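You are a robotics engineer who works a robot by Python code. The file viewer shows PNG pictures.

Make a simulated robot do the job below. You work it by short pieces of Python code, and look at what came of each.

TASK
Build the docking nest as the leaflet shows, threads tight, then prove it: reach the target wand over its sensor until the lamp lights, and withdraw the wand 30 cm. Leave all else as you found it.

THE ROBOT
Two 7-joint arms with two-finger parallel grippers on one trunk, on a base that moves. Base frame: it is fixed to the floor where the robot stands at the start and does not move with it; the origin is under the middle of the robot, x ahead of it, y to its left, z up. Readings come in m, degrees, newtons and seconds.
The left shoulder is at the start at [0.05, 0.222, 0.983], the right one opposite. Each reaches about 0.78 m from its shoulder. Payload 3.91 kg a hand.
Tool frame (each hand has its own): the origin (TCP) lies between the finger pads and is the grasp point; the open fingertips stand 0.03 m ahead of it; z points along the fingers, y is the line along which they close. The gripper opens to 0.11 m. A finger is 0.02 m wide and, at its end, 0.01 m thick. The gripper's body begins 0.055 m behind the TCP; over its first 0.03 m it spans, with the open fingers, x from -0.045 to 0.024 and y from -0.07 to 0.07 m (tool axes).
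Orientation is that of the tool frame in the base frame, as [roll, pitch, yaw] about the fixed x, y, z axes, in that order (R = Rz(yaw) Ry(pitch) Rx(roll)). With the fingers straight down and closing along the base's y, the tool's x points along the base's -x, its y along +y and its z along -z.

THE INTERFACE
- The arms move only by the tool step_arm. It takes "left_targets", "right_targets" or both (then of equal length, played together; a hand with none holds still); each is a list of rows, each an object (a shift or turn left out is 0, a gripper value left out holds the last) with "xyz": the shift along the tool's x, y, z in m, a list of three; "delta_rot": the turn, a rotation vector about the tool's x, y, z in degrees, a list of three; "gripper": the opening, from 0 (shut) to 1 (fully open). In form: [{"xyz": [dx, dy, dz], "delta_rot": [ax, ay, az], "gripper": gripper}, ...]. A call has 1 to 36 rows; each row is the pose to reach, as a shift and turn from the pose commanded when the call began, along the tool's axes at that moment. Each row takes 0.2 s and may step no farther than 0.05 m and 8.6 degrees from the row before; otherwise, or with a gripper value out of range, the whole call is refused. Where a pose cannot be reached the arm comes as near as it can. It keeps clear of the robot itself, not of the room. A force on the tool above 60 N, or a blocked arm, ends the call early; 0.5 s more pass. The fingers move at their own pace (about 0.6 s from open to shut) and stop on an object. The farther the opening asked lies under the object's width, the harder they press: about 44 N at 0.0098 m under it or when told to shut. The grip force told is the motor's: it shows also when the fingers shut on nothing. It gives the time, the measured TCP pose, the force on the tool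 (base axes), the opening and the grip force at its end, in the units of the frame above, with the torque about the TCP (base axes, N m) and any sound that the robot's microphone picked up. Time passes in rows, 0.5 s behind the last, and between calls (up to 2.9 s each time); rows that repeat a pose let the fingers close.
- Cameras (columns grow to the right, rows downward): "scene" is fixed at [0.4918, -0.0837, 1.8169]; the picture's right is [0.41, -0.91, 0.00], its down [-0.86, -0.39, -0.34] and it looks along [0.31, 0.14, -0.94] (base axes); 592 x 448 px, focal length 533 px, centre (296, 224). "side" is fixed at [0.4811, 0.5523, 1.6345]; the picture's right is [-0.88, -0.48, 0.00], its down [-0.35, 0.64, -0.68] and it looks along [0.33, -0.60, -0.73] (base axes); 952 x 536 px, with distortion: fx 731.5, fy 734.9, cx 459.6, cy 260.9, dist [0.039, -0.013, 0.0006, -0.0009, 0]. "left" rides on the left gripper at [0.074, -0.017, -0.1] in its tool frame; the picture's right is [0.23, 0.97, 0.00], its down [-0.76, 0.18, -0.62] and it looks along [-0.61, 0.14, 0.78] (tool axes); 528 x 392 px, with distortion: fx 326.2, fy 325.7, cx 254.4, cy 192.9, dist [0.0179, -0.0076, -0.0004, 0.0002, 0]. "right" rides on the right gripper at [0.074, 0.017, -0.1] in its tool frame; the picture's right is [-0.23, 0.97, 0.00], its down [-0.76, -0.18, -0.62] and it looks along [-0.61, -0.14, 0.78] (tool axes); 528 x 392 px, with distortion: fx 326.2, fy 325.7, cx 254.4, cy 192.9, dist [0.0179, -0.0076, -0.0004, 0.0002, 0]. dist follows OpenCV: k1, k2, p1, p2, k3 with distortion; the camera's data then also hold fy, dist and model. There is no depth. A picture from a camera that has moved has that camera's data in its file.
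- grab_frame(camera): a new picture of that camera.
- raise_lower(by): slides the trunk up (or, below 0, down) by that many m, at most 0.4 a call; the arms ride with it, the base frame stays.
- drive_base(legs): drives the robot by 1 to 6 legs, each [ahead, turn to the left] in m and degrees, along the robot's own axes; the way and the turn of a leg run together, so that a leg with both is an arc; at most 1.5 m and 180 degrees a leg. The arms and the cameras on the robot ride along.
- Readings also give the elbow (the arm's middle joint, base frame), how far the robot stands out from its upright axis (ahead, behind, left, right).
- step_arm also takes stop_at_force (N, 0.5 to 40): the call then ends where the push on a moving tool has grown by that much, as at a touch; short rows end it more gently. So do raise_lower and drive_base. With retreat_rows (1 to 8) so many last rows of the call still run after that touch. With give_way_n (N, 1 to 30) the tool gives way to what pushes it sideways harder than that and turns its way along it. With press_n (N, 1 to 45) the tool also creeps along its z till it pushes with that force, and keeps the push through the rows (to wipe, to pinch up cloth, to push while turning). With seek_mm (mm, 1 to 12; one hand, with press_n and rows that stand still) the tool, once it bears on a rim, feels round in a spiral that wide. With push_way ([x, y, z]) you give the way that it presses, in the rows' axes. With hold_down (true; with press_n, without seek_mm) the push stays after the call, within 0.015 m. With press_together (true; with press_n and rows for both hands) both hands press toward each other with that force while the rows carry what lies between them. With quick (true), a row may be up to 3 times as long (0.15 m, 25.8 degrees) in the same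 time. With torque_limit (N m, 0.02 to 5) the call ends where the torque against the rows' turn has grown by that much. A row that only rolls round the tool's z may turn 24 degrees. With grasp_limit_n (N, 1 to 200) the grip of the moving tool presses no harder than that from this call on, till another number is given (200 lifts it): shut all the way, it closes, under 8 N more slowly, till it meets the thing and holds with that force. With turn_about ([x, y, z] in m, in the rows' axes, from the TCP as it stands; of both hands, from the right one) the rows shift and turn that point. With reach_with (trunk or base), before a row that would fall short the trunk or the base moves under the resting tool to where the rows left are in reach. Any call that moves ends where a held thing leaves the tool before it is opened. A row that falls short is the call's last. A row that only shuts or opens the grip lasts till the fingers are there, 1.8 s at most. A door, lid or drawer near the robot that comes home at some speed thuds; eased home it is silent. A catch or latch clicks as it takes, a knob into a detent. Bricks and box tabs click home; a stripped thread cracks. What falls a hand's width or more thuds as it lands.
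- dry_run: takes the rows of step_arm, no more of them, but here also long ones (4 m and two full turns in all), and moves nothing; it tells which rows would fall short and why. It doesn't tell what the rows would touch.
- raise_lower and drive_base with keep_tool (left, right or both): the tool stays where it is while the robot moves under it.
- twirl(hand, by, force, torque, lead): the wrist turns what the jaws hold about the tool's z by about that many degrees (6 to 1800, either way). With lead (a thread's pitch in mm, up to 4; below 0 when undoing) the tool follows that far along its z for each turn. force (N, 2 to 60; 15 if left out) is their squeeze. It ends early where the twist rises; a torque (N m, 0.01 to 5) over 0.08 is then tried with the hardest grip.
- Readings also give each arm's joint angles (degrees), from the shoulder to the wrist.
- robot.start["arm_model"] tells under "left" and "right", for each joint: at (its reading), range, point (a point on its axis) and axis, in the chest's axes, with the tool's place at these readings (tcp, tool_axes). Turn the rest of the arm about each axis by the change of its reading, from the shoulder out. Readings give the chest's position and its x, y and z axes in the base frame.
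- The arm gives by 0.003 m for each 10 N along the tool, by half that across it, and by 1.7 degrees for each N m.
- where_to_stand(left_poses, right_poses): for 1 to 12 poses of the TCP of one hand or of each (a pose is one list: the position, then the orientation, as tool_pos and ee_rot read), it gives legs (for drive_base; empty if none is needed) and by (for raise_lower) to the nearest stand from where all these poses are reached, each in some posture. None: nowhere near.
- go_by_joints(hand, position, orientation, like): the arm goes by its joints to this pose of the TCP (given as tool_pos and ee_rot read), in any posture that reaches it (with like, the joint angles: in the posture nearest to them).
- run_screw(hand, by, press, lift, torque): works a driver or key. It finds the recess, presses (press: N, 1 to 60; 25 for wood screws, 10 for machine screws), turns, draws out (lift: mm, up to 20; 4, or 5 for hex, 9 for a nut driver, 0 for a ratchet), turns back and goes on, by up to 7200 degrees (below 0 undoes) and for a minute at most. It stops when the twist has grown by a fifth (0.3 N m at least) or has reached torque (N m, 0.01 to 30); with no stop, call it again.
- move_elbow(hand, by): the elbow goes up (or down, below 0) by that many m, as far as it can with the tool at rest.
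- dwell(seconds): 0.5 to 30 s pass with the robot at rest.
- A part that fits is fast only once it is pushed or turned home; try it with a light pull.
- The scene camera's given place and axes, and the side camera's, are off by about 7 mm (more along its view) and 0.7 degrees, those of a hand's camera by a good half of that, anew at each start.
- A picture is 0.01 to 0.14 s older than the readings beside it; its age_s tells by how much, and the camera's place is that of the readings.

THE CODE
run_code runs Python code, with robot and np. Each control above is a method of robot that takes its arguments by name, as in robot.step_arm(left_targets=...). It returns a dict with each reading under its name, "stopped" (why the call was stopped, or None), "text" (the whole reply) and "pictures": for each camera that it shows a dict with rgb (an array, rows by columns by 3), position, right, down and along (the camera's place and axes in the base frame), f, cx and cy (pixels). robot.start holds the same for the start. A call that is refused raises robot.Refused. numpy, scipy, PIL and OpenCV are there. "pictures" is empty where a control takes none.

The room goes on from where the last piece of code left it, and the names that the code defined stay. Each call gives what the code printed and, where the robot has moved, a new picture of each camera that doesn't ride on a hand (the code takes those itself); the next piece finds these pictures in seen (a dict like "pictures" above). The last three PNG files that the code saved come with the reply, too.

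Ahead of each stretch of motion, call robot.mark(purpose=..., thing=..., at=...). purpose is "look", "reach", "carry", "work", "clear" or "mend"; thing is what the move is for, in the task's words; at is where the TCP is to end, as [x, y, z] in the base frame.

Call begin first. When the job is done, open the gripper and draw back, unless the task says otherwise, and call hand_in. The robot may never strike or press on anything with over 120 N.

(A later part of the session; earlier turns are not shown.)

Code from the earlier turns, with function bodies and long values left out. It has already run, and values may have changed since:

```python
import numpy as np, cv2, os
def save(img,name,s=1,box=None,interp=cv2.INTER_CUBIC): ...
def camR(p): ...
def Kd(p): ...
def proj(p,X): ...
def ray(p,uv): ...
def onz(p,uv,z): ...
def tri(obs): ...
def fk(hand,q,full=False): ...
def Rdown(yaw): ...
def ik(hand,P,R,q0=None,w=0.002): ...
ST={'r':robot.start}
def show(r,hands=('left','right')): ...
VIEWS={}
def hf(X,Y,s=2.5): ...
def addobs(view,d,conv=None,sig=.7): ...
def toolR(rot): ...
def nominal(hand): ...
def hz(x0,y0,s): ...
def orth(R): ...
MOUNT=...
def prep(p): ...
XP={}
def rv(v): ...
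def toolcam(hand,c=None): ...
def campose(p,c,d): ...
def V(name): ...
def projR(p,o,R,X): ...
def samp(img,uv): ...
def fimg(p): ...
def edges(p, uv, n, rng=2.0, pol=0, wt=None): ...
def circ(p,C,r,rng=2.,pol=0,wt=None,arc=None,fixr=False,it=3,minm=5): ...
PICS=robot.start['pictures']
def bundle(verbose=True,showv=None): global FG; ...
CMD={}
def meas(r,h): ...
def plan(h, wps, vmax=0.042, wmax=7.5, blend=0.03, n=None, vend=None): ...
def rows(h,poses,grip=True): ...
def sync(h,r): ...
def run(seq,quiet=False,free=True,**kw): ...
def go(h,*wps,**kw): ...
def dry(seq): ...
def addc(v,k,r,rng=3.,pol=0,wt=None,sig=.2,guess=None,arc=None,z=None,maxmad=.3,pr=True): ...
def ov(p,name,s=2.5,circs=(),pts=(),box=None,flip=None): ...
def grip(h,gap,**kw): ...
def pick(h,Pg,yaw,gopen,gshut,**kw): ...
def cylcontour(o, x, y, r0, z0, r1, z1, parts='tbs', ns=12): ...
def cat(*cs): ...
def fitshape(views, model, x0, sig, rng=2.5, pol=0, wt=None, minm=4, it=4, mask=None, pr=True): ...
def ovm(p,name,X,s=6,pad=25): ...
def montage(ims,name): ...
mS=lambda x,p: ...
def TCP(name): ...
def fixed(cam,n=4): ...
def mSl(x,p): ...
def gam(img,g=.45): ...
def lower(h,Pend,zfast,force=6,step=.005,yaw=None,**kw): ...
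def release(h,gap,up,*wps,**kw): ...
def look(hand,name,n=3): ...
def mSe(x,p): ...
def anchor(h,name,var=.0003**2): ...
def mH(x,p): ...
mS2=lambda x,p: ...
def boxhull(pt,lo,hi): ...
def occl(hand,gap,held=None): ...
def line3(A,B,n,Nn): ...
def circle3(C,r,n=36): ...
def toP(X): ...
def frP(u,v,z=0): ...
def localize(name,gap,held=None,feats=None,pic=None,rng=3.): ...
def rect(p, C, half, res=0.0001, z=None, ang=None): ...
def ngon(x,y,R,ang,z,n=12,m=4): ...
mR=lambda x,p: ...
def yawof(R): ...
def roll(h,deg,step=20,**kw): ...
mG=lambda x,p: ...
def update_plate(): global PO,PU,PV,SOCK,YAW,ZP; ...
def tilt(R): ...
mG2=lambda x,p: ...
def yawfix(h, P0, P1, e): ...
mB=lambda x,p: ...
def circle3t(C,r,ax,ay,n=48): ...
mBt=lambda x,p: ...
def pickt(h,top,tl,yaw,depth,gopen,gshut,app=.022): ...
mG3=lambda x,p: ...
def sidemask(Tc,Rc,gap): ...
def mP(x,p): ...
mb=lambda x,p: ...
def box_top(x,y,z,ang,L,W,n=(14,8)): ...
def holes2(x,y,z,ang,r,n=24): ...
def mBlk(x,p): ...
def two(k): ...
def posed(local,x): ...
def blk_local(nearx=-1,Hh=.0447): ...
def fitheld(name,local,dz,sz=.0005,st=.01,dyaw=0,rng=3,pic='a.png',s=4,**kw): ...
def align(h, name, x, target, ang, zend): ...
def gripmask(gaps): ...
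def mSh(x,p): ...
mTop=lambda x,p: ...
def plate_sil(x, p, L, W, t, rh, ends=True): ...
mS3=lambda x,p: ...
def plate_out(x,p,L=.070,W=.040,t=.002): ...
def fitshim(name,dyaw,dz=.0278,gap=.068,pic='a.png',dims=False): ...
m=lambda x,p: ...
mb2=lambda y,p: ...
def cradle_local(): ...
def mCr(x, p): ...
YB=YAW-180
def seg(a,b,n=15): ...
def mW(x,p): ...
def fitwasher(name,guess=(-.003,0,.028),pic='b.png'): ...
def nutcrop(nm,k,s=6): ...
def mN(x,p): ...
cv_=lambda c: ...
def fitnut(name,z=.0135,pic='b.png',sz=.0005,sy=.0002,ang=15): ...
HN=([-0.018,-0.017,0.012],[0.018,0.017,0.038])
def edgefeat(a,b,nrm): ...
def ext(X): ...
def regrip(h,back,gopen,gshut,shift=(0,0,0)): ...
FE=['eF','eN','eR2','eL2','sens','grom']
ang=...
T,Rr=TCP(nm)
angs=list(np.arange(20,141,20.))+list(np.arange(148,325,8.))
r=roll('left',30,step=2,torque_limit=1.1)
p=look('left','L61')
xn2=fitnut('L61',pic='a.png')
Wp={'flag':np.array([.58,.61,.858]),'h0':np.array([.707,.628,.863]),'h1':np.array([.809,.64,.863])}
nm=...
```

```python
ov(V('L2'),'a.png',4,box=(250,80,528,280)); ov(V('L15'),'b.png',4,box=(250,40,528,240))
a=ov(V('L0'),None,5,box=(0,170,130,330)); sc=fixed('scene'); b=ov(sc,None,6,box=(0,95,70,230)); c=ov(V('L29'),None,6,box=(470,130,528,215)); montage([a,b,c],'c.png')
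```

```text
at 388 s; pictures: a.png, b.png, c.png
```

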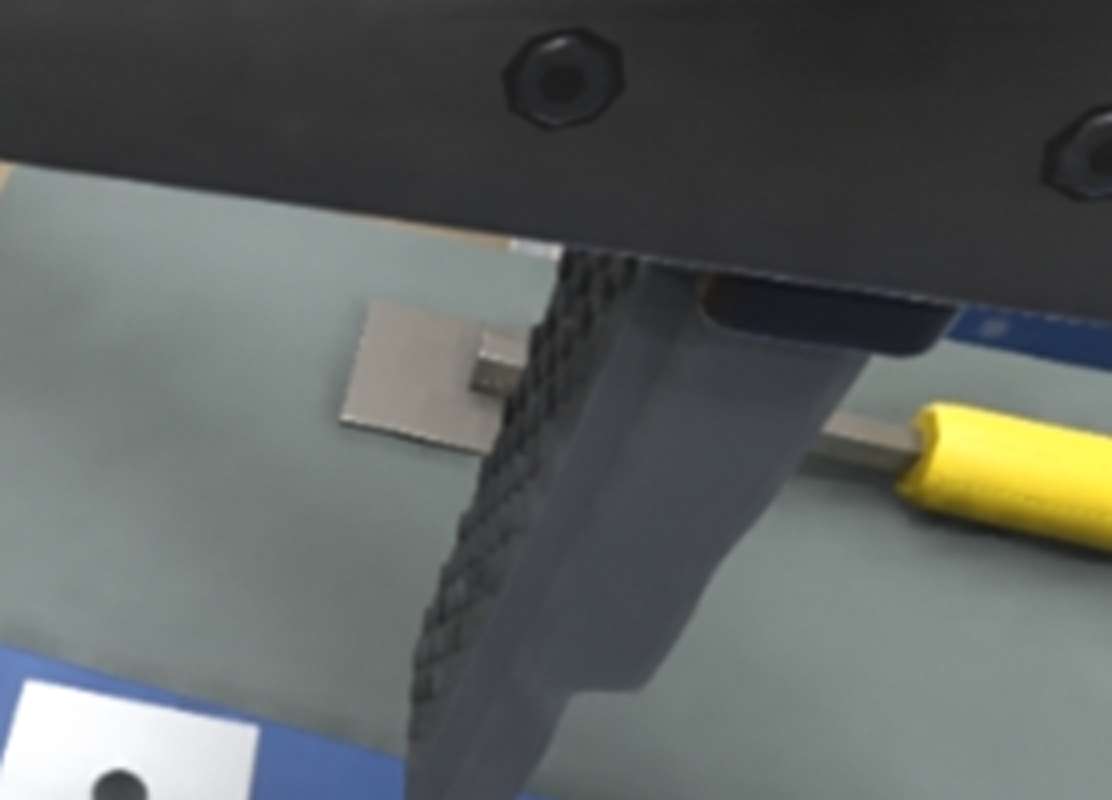

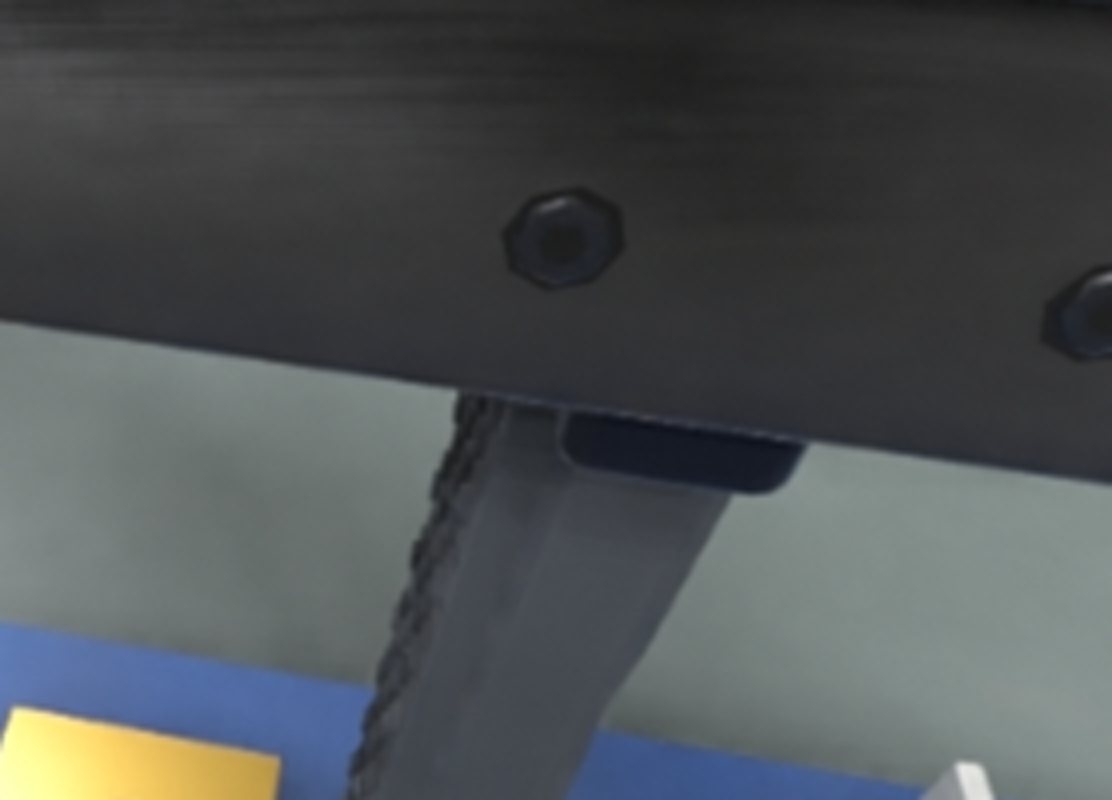

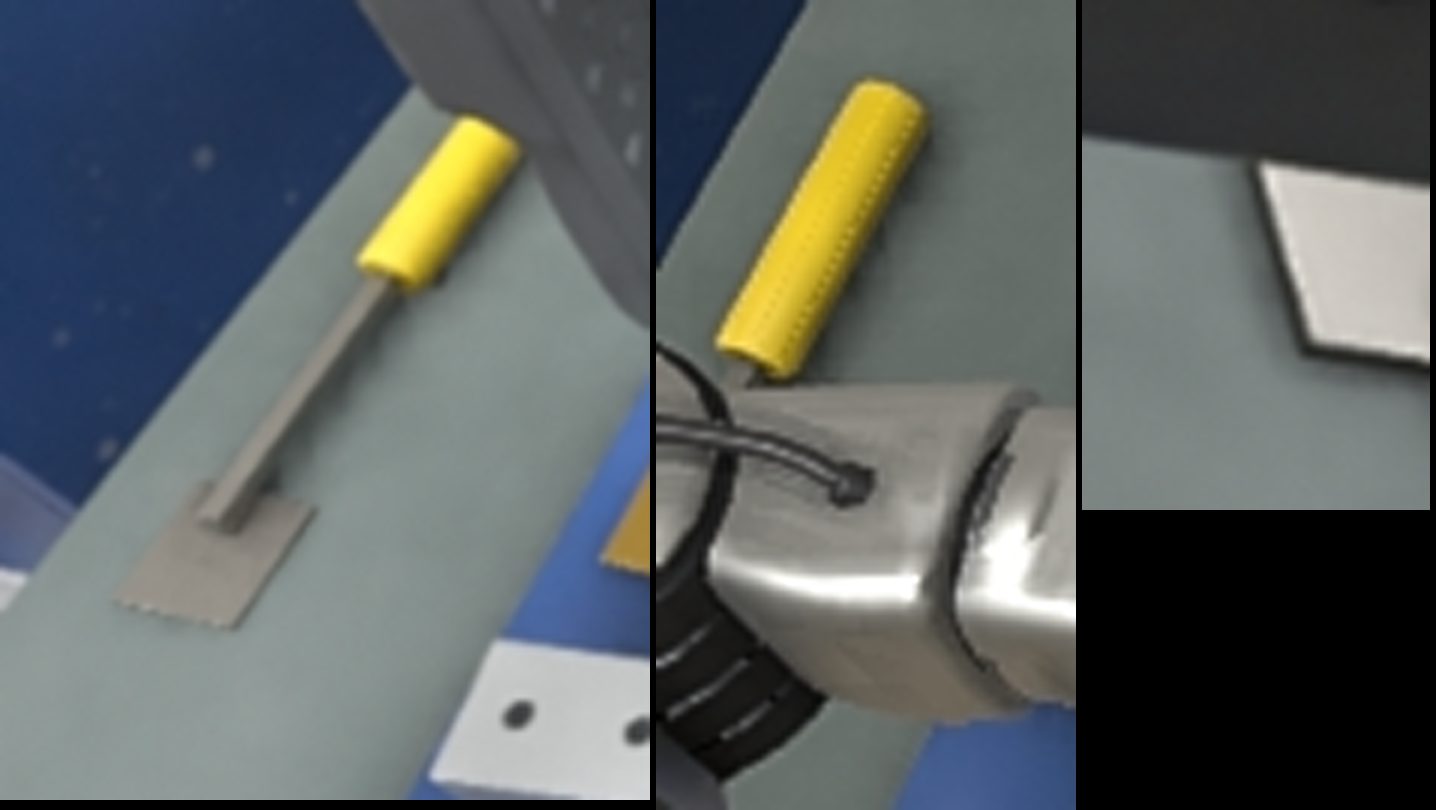

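```python
def fl(X,Y,s,b,flip=True):
    q=np.array([(X+.5)/s-.5+b[0],(Y+.5)/s-.5+b[1]]); return np.array([527,391])-q if flip else q
c1=tri([(V('L2'),fl(341,421,4,(250,80))),(V('L0'),fl(236,624,5,(0,170)))]); c2=tri([(V('L2'),fl(370,301,4,(250,80))),(V('L0'),fl(118,600,5,(0,170)))]); c3=tri([(V('L29'),fl(226,343,6,(470,130))),(V('L0'),fl(315,508,5,(0,170)))])
print(c1,c2,c3)
for z in (.853,):
    A=onz(V('L2'),np.array([fl(341,421,4,(250,80)),fl(370,301,4,(250,80))]),z); B=onz(V('L29'),fl(226,343,6,(470,130)),z); print(A,B,onz(V('L0'),np.array([fl(236,624,5,(0,170)),fl(118,600,5,(0,170)),fl(315,508,5,(0,170)),fl(205,482,5,(0,170))]),z))
# handle as an octagonal prism: fit silhouettes
def mH(x,p):
    c=np.array(x[:3]); a=np.array([np.cos(x[3]),np.sin(x[3]),0]); o=p['position']; w=o-c; w-=a*(w@a); D=np.linalg.norm(w); w/=D; n=np.cross(a,w); rr=x[4]
    ph=np.arccos(rr/D); out=[]
    for s in (1,-1):
        d=w*np.cos(ph)+s*n*np.sin(ph); out.append(line3(c+rr*d-a*.045,c+rr*d+a*.045,24,d))
    return cat(*out)
def inpic(p,X,uv):
    H,W=p['rgb'].shape[:2]; ok=(uv[:,0]>3)&(uv[:,0]<W-4)&(uv[:,1]>3)&(uv[:,1]<H-4); return ok
YEL=np.array([.5,.5,-1.])
xh=fitshape([sc,V('L25'),V('L26'),V('L2')],mH,np.r_[.758,.634,.863,np.radians(7.2),.013],[.0001,.004,.002,.05,.001],rng=4,wt=YEL,mask=inpic,minm=8); print(np.degrees(xh[3]))
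montage([ovm(sc,None,mH(xh,sc)[0],6,pad=12),ovm(V('L25'),None,mH(xh,V('L25'))[0],3),ovm(V('L2'),None,mH(xh,V('L2'))[0],3)],'a.png')
print(onz(sc,np.array([fl(875-656,80,6,(0,95),False),fl(748-656,352,6,(0,95),False)]),.876))
for P,y in [([.745,.632,.882],7),([.745,.632,.882],187),([.745,.632,.95],7),([.745,.632,.95],187),([.82,.13,.96],37),([.82,.13,.96],217)]:
    print(P,y,robot.where_to_stand(left_poses=[list(P)+[180,0,(y+360)%360-180]])['text'][:200])
```

```text
(array([0.5917, 0.5857, 0.8561]), [array([-0.1,  0.2]), array([-0.1, -0.1])]) (array([0.5853, 0.628 , 0.8566]), [array([ 0.2, -0.2]), array([0.1, 0.1])]) (array([0.6343, 0.5945, 0.8521]), [array([-0.2,  0. ]), array([-0., -0.])])
[[0.5913 0.5881 0.853 ]
 [0.5848 0.6321 0.853 ]] [0.6353 0.5939 0.853 ] [[0.5923 0.5884 0.853 ]
 [0.5857 0.6308 0.853 ]
 [0.6341 0.5939 0.853 ]
 [0.6291 0.6365 0.853 ]]
fit [758.   634.   863.   125.66  13.  ] sd [ 0.1  4.   2.  50.   1. ] | mad [None, None, None, None]
7.2
[[0.8195 0.6411 0.876 ]
 [0.716  0.621  0.876 ]]
[0.745, 0.632, 0.882] 7 legs: [[0.0, 45.0], [0.1061, 0.0], [0.0, -45.0]]
by: 0.0
[0.745, 0.632, 0.882] 187 legs: [[0.0, 45.0], [0.1061, 0.0], [0.0, -45.0]]
by: 0.0
[0.745, 0.632, 0.95] 7 legs: [[0.0, 45.0], [0.1061, 0.0], [0.0, -45.0]]
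by: 0.0
[0.745, 0.632, 0.95] 187 legs: [[0.0, 45.0], [0.1061, 0.0], [0.0, -45.0]]
by: 0.0
[0.82, 0.13, 0.96] 37 legs: [[0.075, 0.0]]
by: 0.0
[0.82, 0.13, 0.96] 217 legs: [[0.075, 0.0]]
by: 0.0
at 388 s; pictures: scene, side, a.png
```

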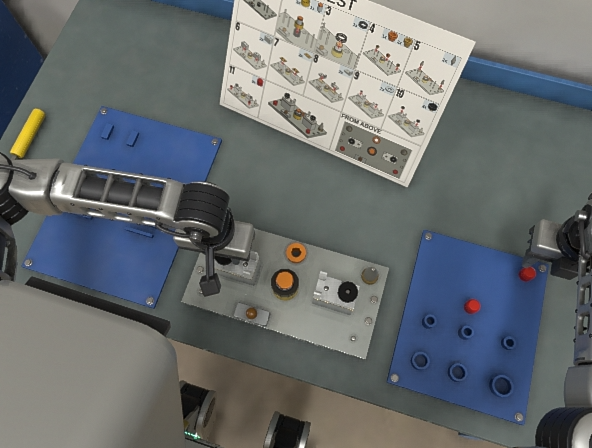

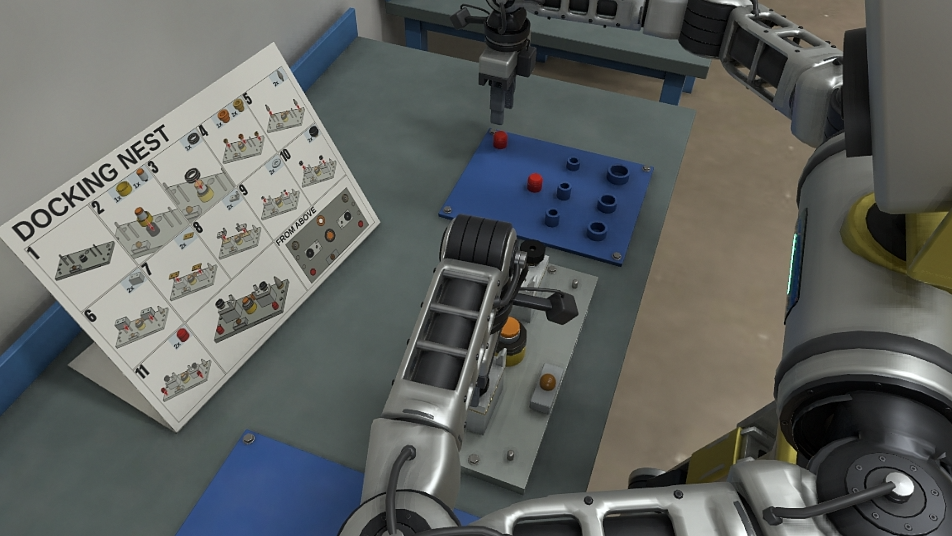

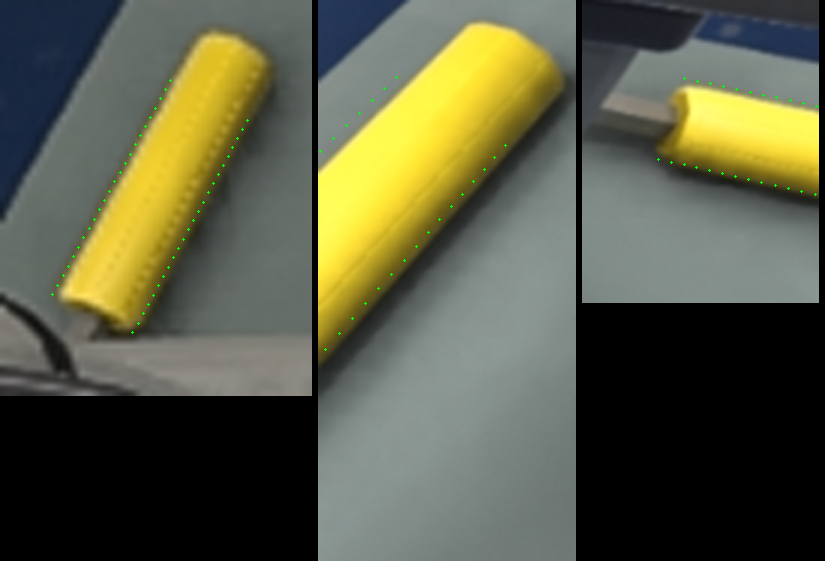

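```python
p=look('right','R42'); v=V('R42'); print(TCP('R42')[0],CMD['right']['P'],[k for k in XP if 'cap' in k],XP.get('cap2'),XP.get('cap1'))
save(p['rgb'][::-1,::-1].copy(),'a.png',2.5)
print(onz(sc,np.array([[220,104.],[408,187]]),.85))
print({k:r[k] for k in r if 'chest' in k})
c=CMD['left']; g0=c['g']; c['g']=.043/.11
pl=plan('left',[(c['P']+[0,0,.04],),([.70,.30,1.01],80),([.735,.57,.97],178),([.742,.630,.925],187.6),([.742,.630,.882],187.6)],vmax=.04); c['g']=g0; print(len(pl)); dry({'left':pl})
```

```text
[ 0.8954 -0.3611  0.95  ] [ 0.8957 -0.3612  0.9499] ['cap1', 'cap2'] [ 0.8956 -0.3612  0.8795] [ 0.7979 -0.2881  0.8795]
[[ 0.9939  0.3159  0.85  ]
 [ 0.9771 -0.1064  0.85  ]]
{'chest position': [0.3222, 0.0263, 1.1806], 'chest axes': [[0.9922, 0.1245, 0.0], [-0.1245, 0.9922, 0.0], [0.0, 0.0, 1.0]]}
29
every row is in reach
at 388 s; pictures: scene, side, a.png
```

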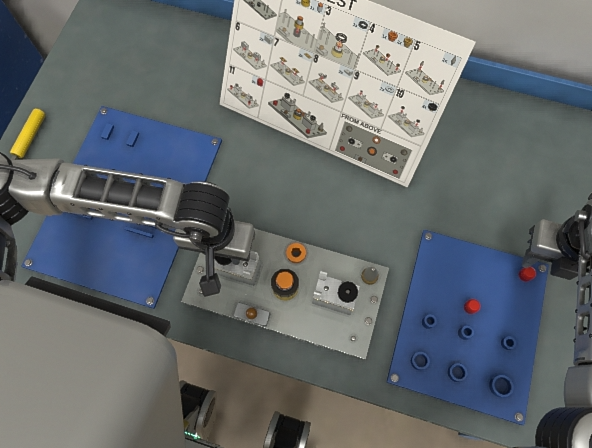

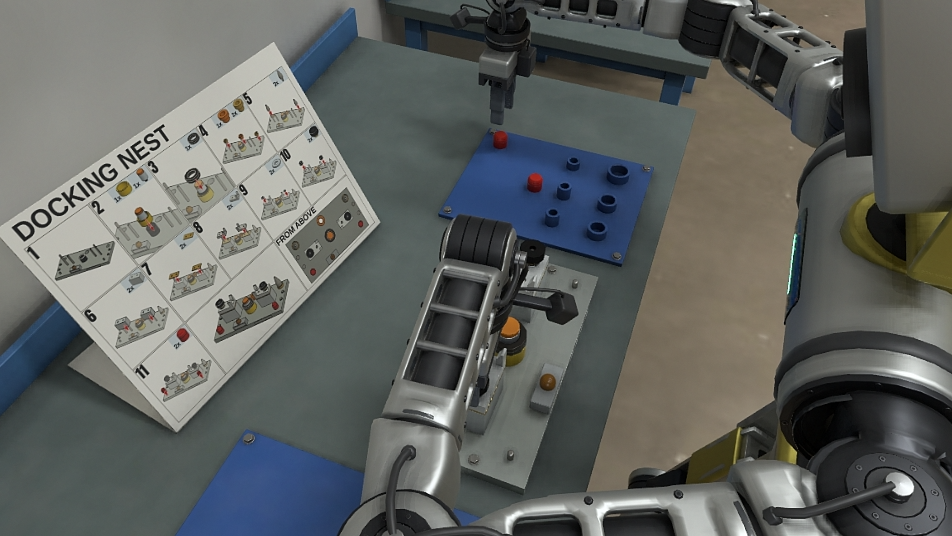

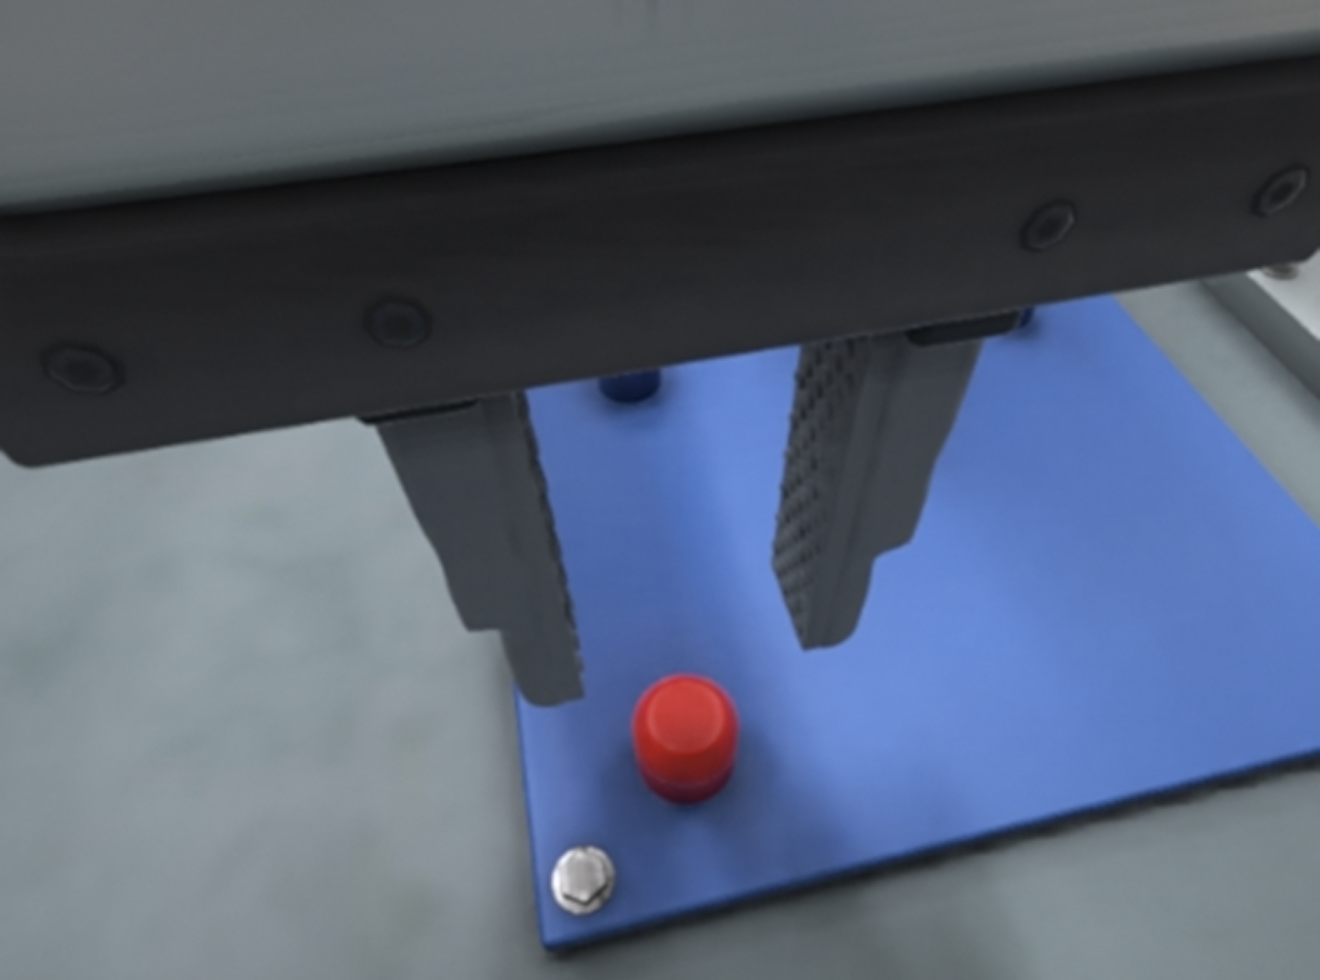

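```python
RED=np.array([-1.,.5,.5])
def mCap(x,p):
    o=p['position']
    return cat(cylcontour(o,x[0],x[1],x[3],x[2]-x[6],x[3],x[2]-.003,'sb'),cylcontour(o,x[0],x[1],x[3],x[2]-.003,x[4],x[2],'t'))
xc=fitshape([v],mCap,np.r_[.8956,-.3612,.8795,.0115,.0085,0,.0215],[.003,.003,.0005,.002,.002,0,.001],rng=4,wt=RED,minm=8)
a=ovm(v,None,mCap(xc,v)[0],12,pad=8); print(circ(v,np.r_[xc[:3]],.008,3))
b=ov(fixed('side'),None,20,box=(520,168,550,200)); montage([a,b],'a.png')
```

```text
fit [ 895.4  -361.    879.51   11.86   10.37    0.     21.61] sd [0.43 0.05 0.5  0.08 0.39 0.   0.99] | mad [(0.03, 84)]
{'C': array([ 0.8949, -0.3609,  0.8795]), 'r': np.float64(0.008574824092144709), 'uv': array([253.2864, 105.1109]), 'mad': np.float64(0.08188490467742612), 'n': np.float64(0.6333333333333333), 'e': array([[251.7083,  90.3729],
       [250.0528,  90.4078],
       [248.4163,  90.6938],
       [246.8684,  91.2828],
       [245.371 ,  91.9774],
       [243.9723,  92.8419],
       [242.7911,  93.9699],
       [241.6378,  95.0906],
       [240.6227,  96.3235],
       [239.7032,  97.6209],
       [238.981 ,  99.028 ],
       [238.5741, 100.5449],
       [238.3068, 102.065 ],
       [237.9303, 103.5616],
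       [237.8674, 105.0986],
       [238.1283, 106.6093],
       [238.3911, 108.1049],
       [238.8852, 109.5389],
       [239.4256, 110.9585],
       [267.6558, 109.586 ],
       [268.2272, 108.1692],
       [268.4621, 106.6594],
       [268.6461, 105.1424],
       [268.6481, 103.6064],
       [268.5338, 102.0603],
       [268.1219, 100.5576],
       [267.6028,  99.0809],
       [267.0932,  97.5608],
       [266.066 ,  96.318 ],
       [264.9051,  95.2109],
       [263.7211,  94.1514],
       [262.4691,  93.1668],
       [261.1218,  92.2979],
       [259.7606,  91.3909],
       [258.2269,  90.8005],
       [256.622 ,  90.4211],
       [254.9854,  90.216 ],
       [253.3387,  90.2893]])}
at 388 s; pictures: a.png
```

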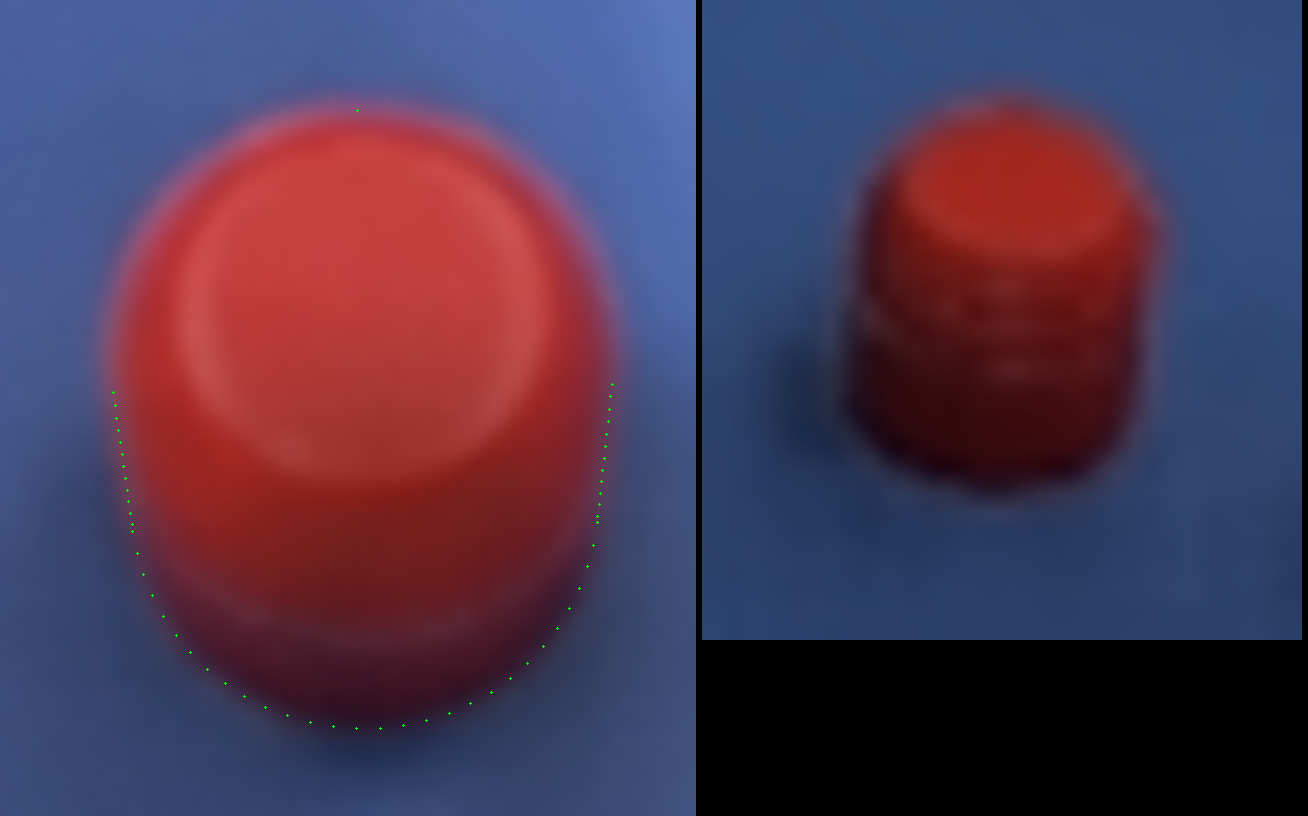

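```python
robot.mark(purpose='clear',thing='knurled nut',at=[.742,.630,.935])
r=release('left',.043,.04,([.70,.30,1.01],80),([.735,.57,.98],178),([.742,.630,.935],187.6),vmax=.04)
p=look('left','L62'); save(p['rgb'][::-1,::-1].copy(),'a.png',2.5)
robot.mark(purpose='reach',thing='red cap',at=[.8953,-.361,.8922])
r=pick('right',[.8953,-.3611,.8922],YB,.038,.012)
p=look('right','R43'); v=V('R43'); T,Rr=TCP('R43'); ov(v,'b.png',6,box=(200,170,350,310))
```

```text
left rows 28 err mm [ 5.6 -0.9 -1.1] deg [-0.24  0.27 -0.6 ]
t=394.6 stopped=None
 left pos [0.7476 0.6291 0.9339] rot [179.8   0.3   7. ] F [ 0.2  0.6 -0.3] M [ 0.04  0.01 -0.01] gap 0.0434 gf 0.1 q [ 79.  58. -81.  45. -94.  86. -13.]
  >> left joints allow a turn about the tool's z of: [160.0, -180.0]
right rows 6 err mm [-1.4 -1.3 -1.4] deg [ 0.  0. -0.]
t=396.6 stopped=None
 right pos [ 0.8939 -0.3624  0.8908] rot [-180.     0.     7.2] F [0.  0.5 0. ] M [ 0.   -0.01 -0.02] gap 0.0225 gf 44.0 q [ 71.  54. -77.  57. -98.  82.   3.]
  >> right joints allow a turn about the tool's z of: [170.0, -170.0]
at 397 s; pictures: scene, side, a.png, b.png
```

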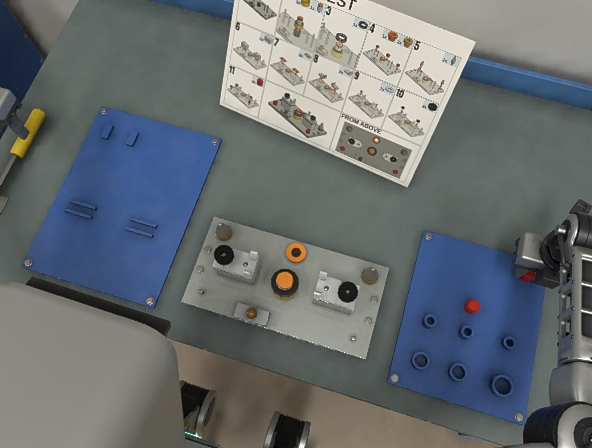

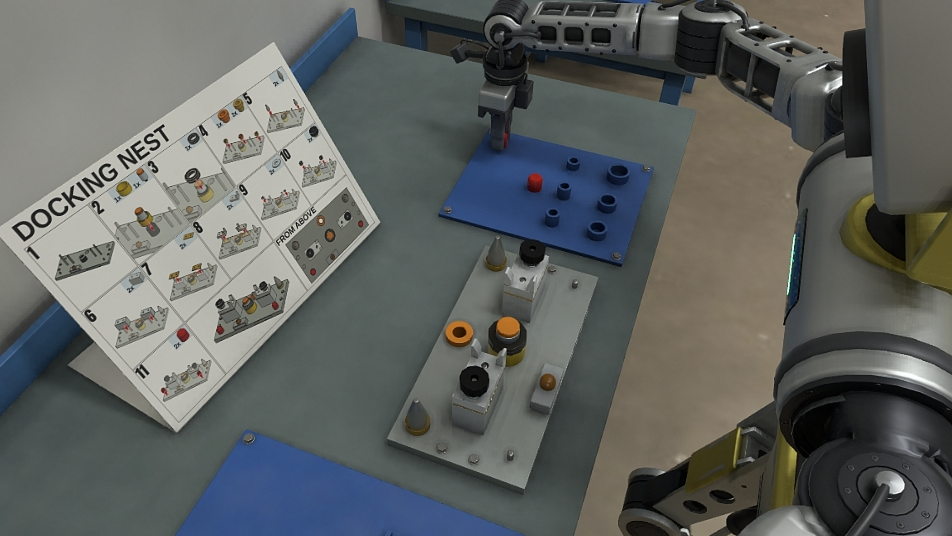

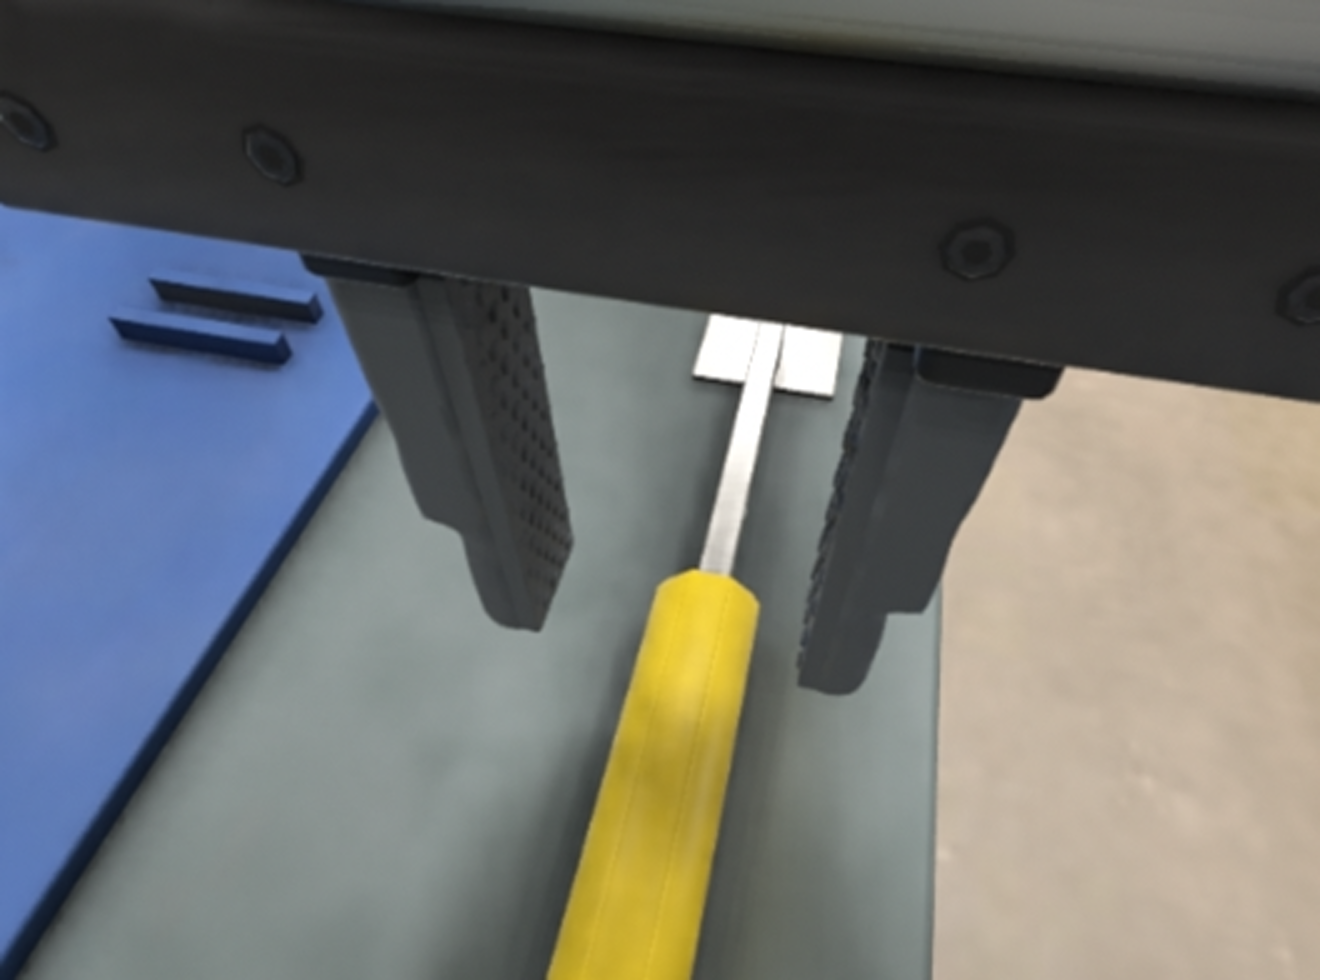

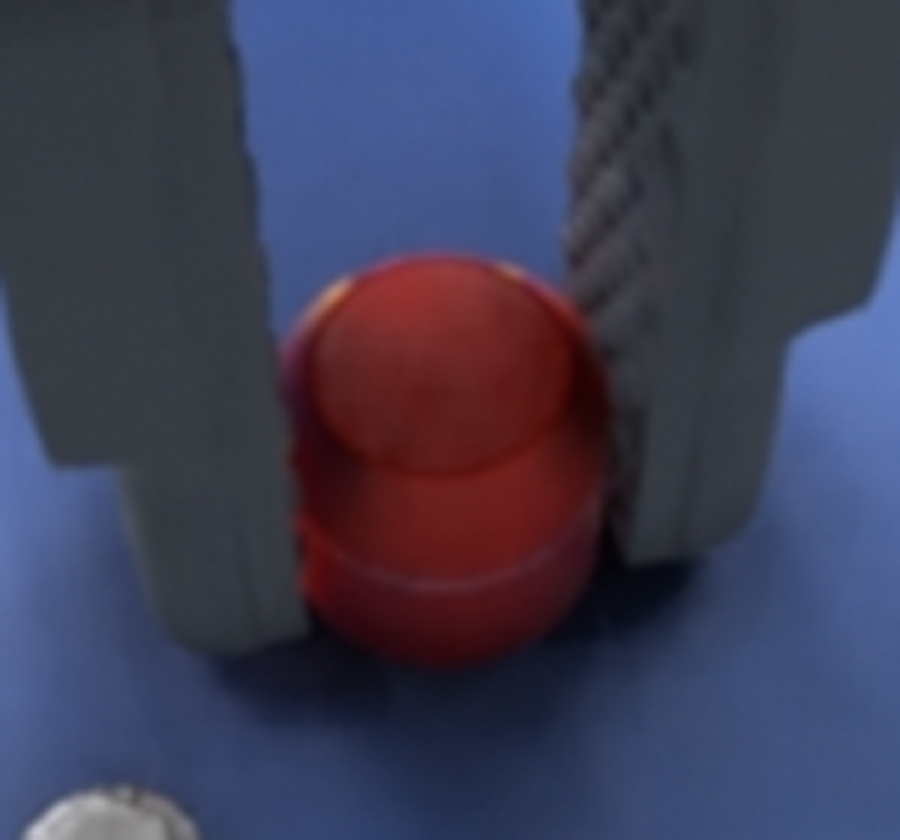

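```python
def fitcap(name,zt=.0113,pic='b.png',sz=.0005):
    v=V(name); T,Rr=TCP(name); ol=Rr.T@(v['position']-T); F=np.diag([1,-1,-1.])  # upright local frame
    def m(x,p):
        o=F@ol; c=F@x[:3]
        X,Tg,Nn=cat(cylcontour(o,c[0],c[1],x[3],c[2]-x[5],x[3],c[2]-.004,'b'),circle3(c,x[4],36))
        M=Rr@F; return X@M.T+T,Tg@M.T,Nn@M.T
    def mask(p,X,uv):
        l=(X-T)@Rr; return np.abs(l[:,1])<.0092
    x=fitshape([v],m,np.r_[.001,0,zt,.01186,.0086,.0216],[.003,.0003,sz,.0002,.0003,.0006],rng=4,mask=mask,it=5,minm=2.)
    B=T+Rr@(x[:3]+[0,0,x[5]]); print('  cap top in hand',np.round(x[:3]*1e3,2),'bottom plate mm',np.round(toP(B)*1e3,2))
    if pic: ovm(v,pic,m(x,v)[0],8)
    return x
xc=fitcap('R43'); print(T,toP(XP['gL'])*1e3,toP(XP['gR'])*1e3)
tgt=frP(-.053,.140); P0=CMD['right']['P'].copy()
pl=plan('right',[(P0+[0,0,.04],),([.74,-.24,.985],),([.635,-.07,1.0],),([tgt[0],tgt[1]-.02,.995],),([tgt[0],tgt[1],.95],),([tgt[0],tgt[1],.917],)],vmax=.04); print(len(pl)); dry({'right':pl})
```

```text
fit [ 0.89 -0.04 11.05 12.08  9.05 22.54] sd [0.36 0.1  0.56 0.19 0.06 0.51] | mad [(0.18, 50)]
  cap top in hand [ 0.89 -0.04 11.05] bottom plate mm [ 150.1  -411.47   -7.96]
[ 0.8934 -0.362   0.8915] [-53.4977 139.5899  11.9425] [ -53.2035 -140.3394   11.9348]
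21
every row is in reach
at 397 s; pictures: scene, side, b.png
```

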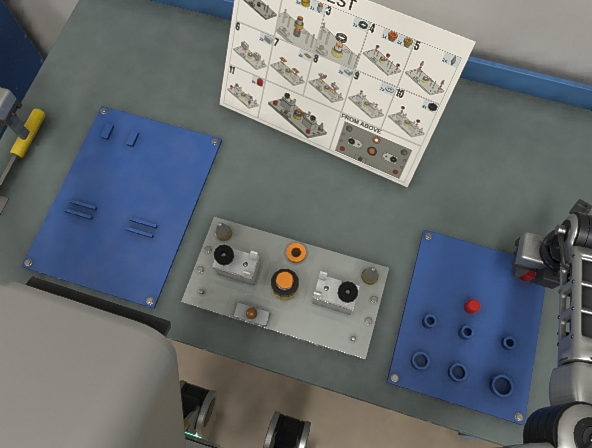

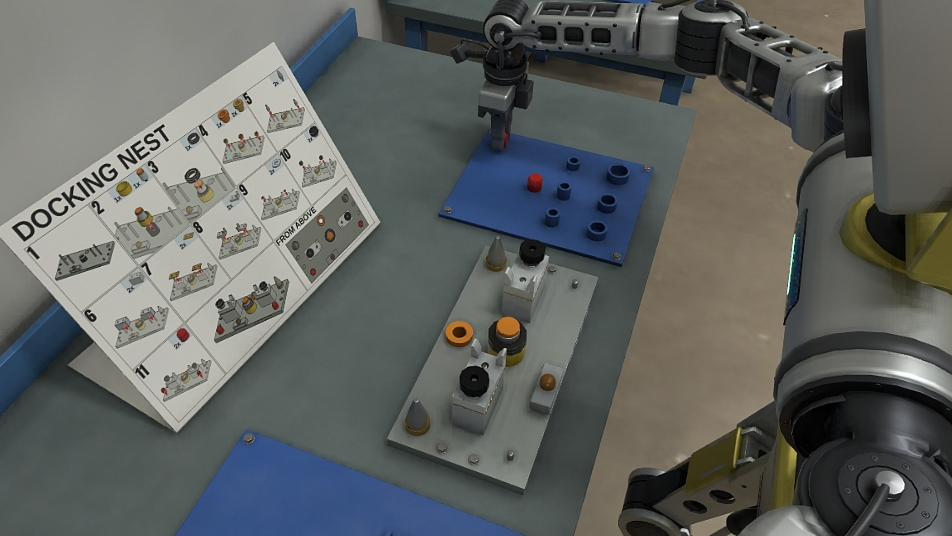

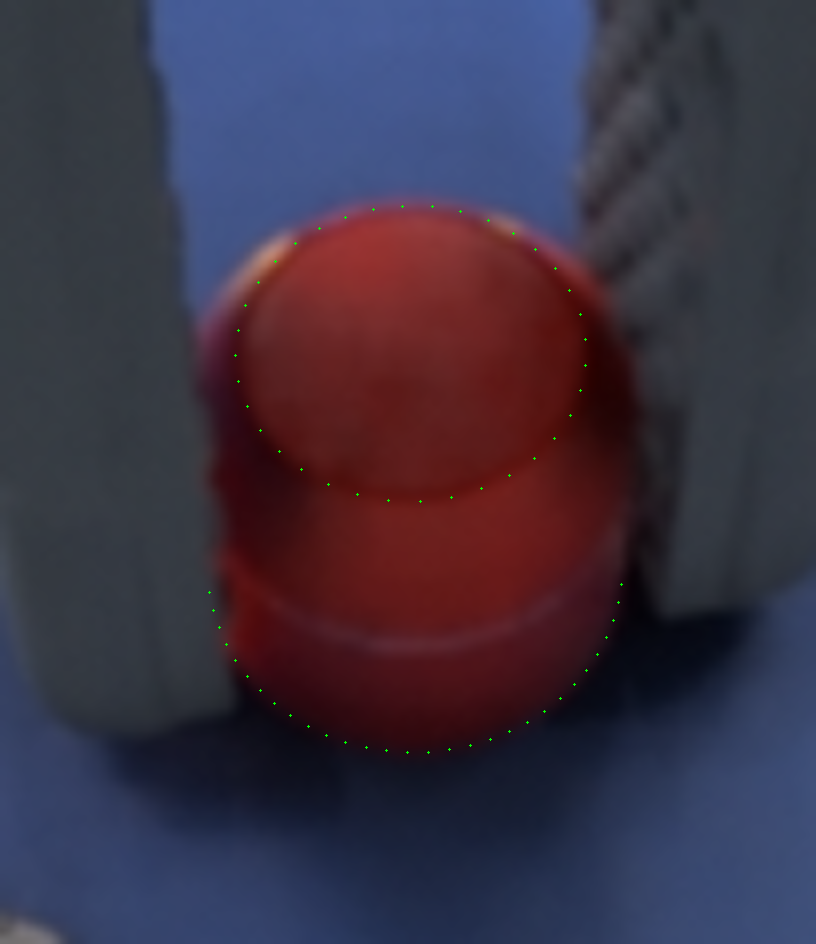

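```python
tgt=frP(-.0534-.0009,.1398)
robot.mark(purpose='carry',thing='red cap',at=[float(tgt[0]),float(tgt[1]),.90])
r=go('right',(P0+[0,0,.04],YB),([.74,-.24,.985],),([.635,-.07,.995],),([tgt[0],tgt[1]-.025,.985],),([tgt[0],tgt[1],.95],),([tgt[0],tgt[1],.919],),vmax=.04)
HCap=([-0.012,-0.013,0.010],[0.014,0.013,0.035])
p=look('right','R44'); localize('R44',.0225,HCap,feats=['eN','eL2'],pic='a.png'); xc=fitcap('R44')
```

```text
right rows 21 err mm [ 1.1  0.3 -1.4] deg [ 0.  0. -0.]
t=401.2 stopped=None
 right pos [0.6235 0.1598 0.9176] rot [-180.     0.     7.2] F [-0.4  0.7  0.4] M [ 0.   -0.01 -0.03] gap 0.0225 gf 44.3 q [  75.   -2.  -90.   96. -105.   92.   98.]
  >> right joints allow a turn about the tool's z of: [80.0, -270.0]
Traceback (most recent call last):
  File "code148", line 5, in <module>
    p=look('right','R44'); localize('R44',.0225,HCap,feats=['eN','eL2'],pic='a.png'); xc=fitcap('R44')
                           ~~~~~~~~^^^^^^^^^^^^^^^^^^^^^^^^^^^^^^^^^^^^^^^^^^^^^^^^^
  File "code29", line 13, in localize
    p=VIEWS[name]; h=p['hand']; m=occl(h,gap,held); d=np.zeros(6); sg=np.r_[[.0006]*3,[np.radians(.07)]*3]
                                  ~~~~^^^^^^^^^^^^
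  File "code28", line 5, in occl
    pt=toolcam(hand); m=np.zeros((392,528),np.uint8)
  File "code11", line 18, in toolcam
    c=CAL[hand] if c is None else c; mp,mR=MOUNT[hand]; p=dict(P[hand]); R=mR@rv(c[3:])
                                                               ~^^^^^^
TypeError: list indices must be integers or slices, not str
at 401 s; pictures: scene, side
```

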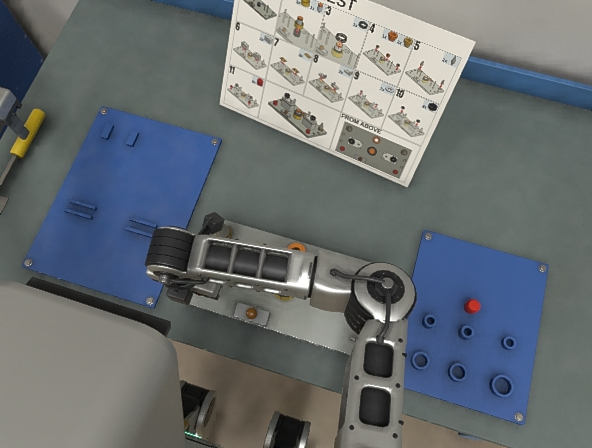

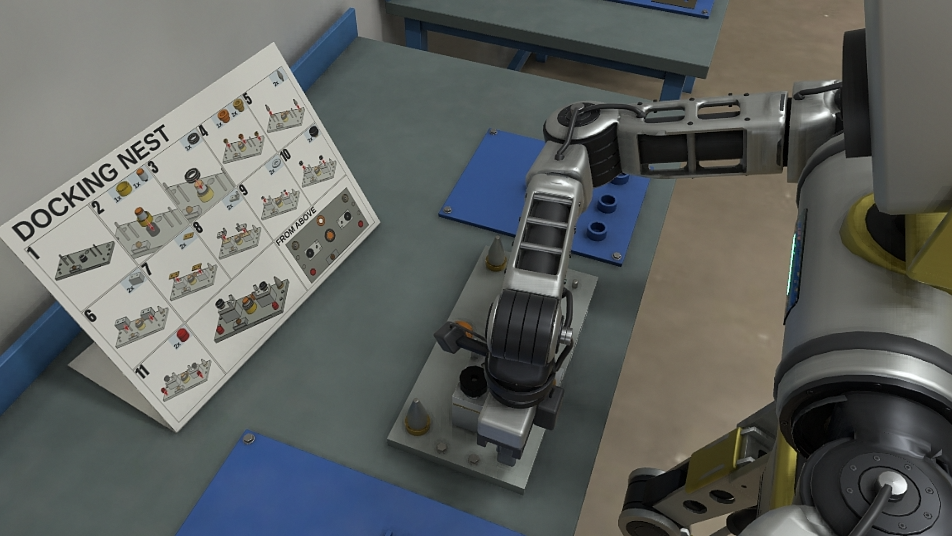

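```python
print(type(PICS),list(PICS)); P=PICS
localize('R44',.0225,HCap,feats=['eN','eL2'],pic='a.png'); xc=fitcap('R44')
```

```text
<class 'dict'> ['scene', 'right', 'left', 'side']
R44 TCP [0.623  0.1602 0.9181] plate mm [-53.6  140.46  52.21] rpy [ -0.04  -0.03 179.99] d [-0.12  0.13  0.11] sd [0.39 0.17 0.51] cmd-act [-0.35 -0.66  0.58]
    {'eN': (5, -0.0, 0.02), 'eL2': (33, 0.0, 0.03)}
fit [ 0.91 -0.04 11.14 11.91  8.98 22.6 ] sd [0.32 0.09 0.51 0.15 0.05 0.42] | mad [(0.1, 50)]
  cap top in hand [ 0.91 -0.04 11.14] bottom plate mm [-52.68 140.5   18.48]
at 401 s; pictures: a.png, b.png
```

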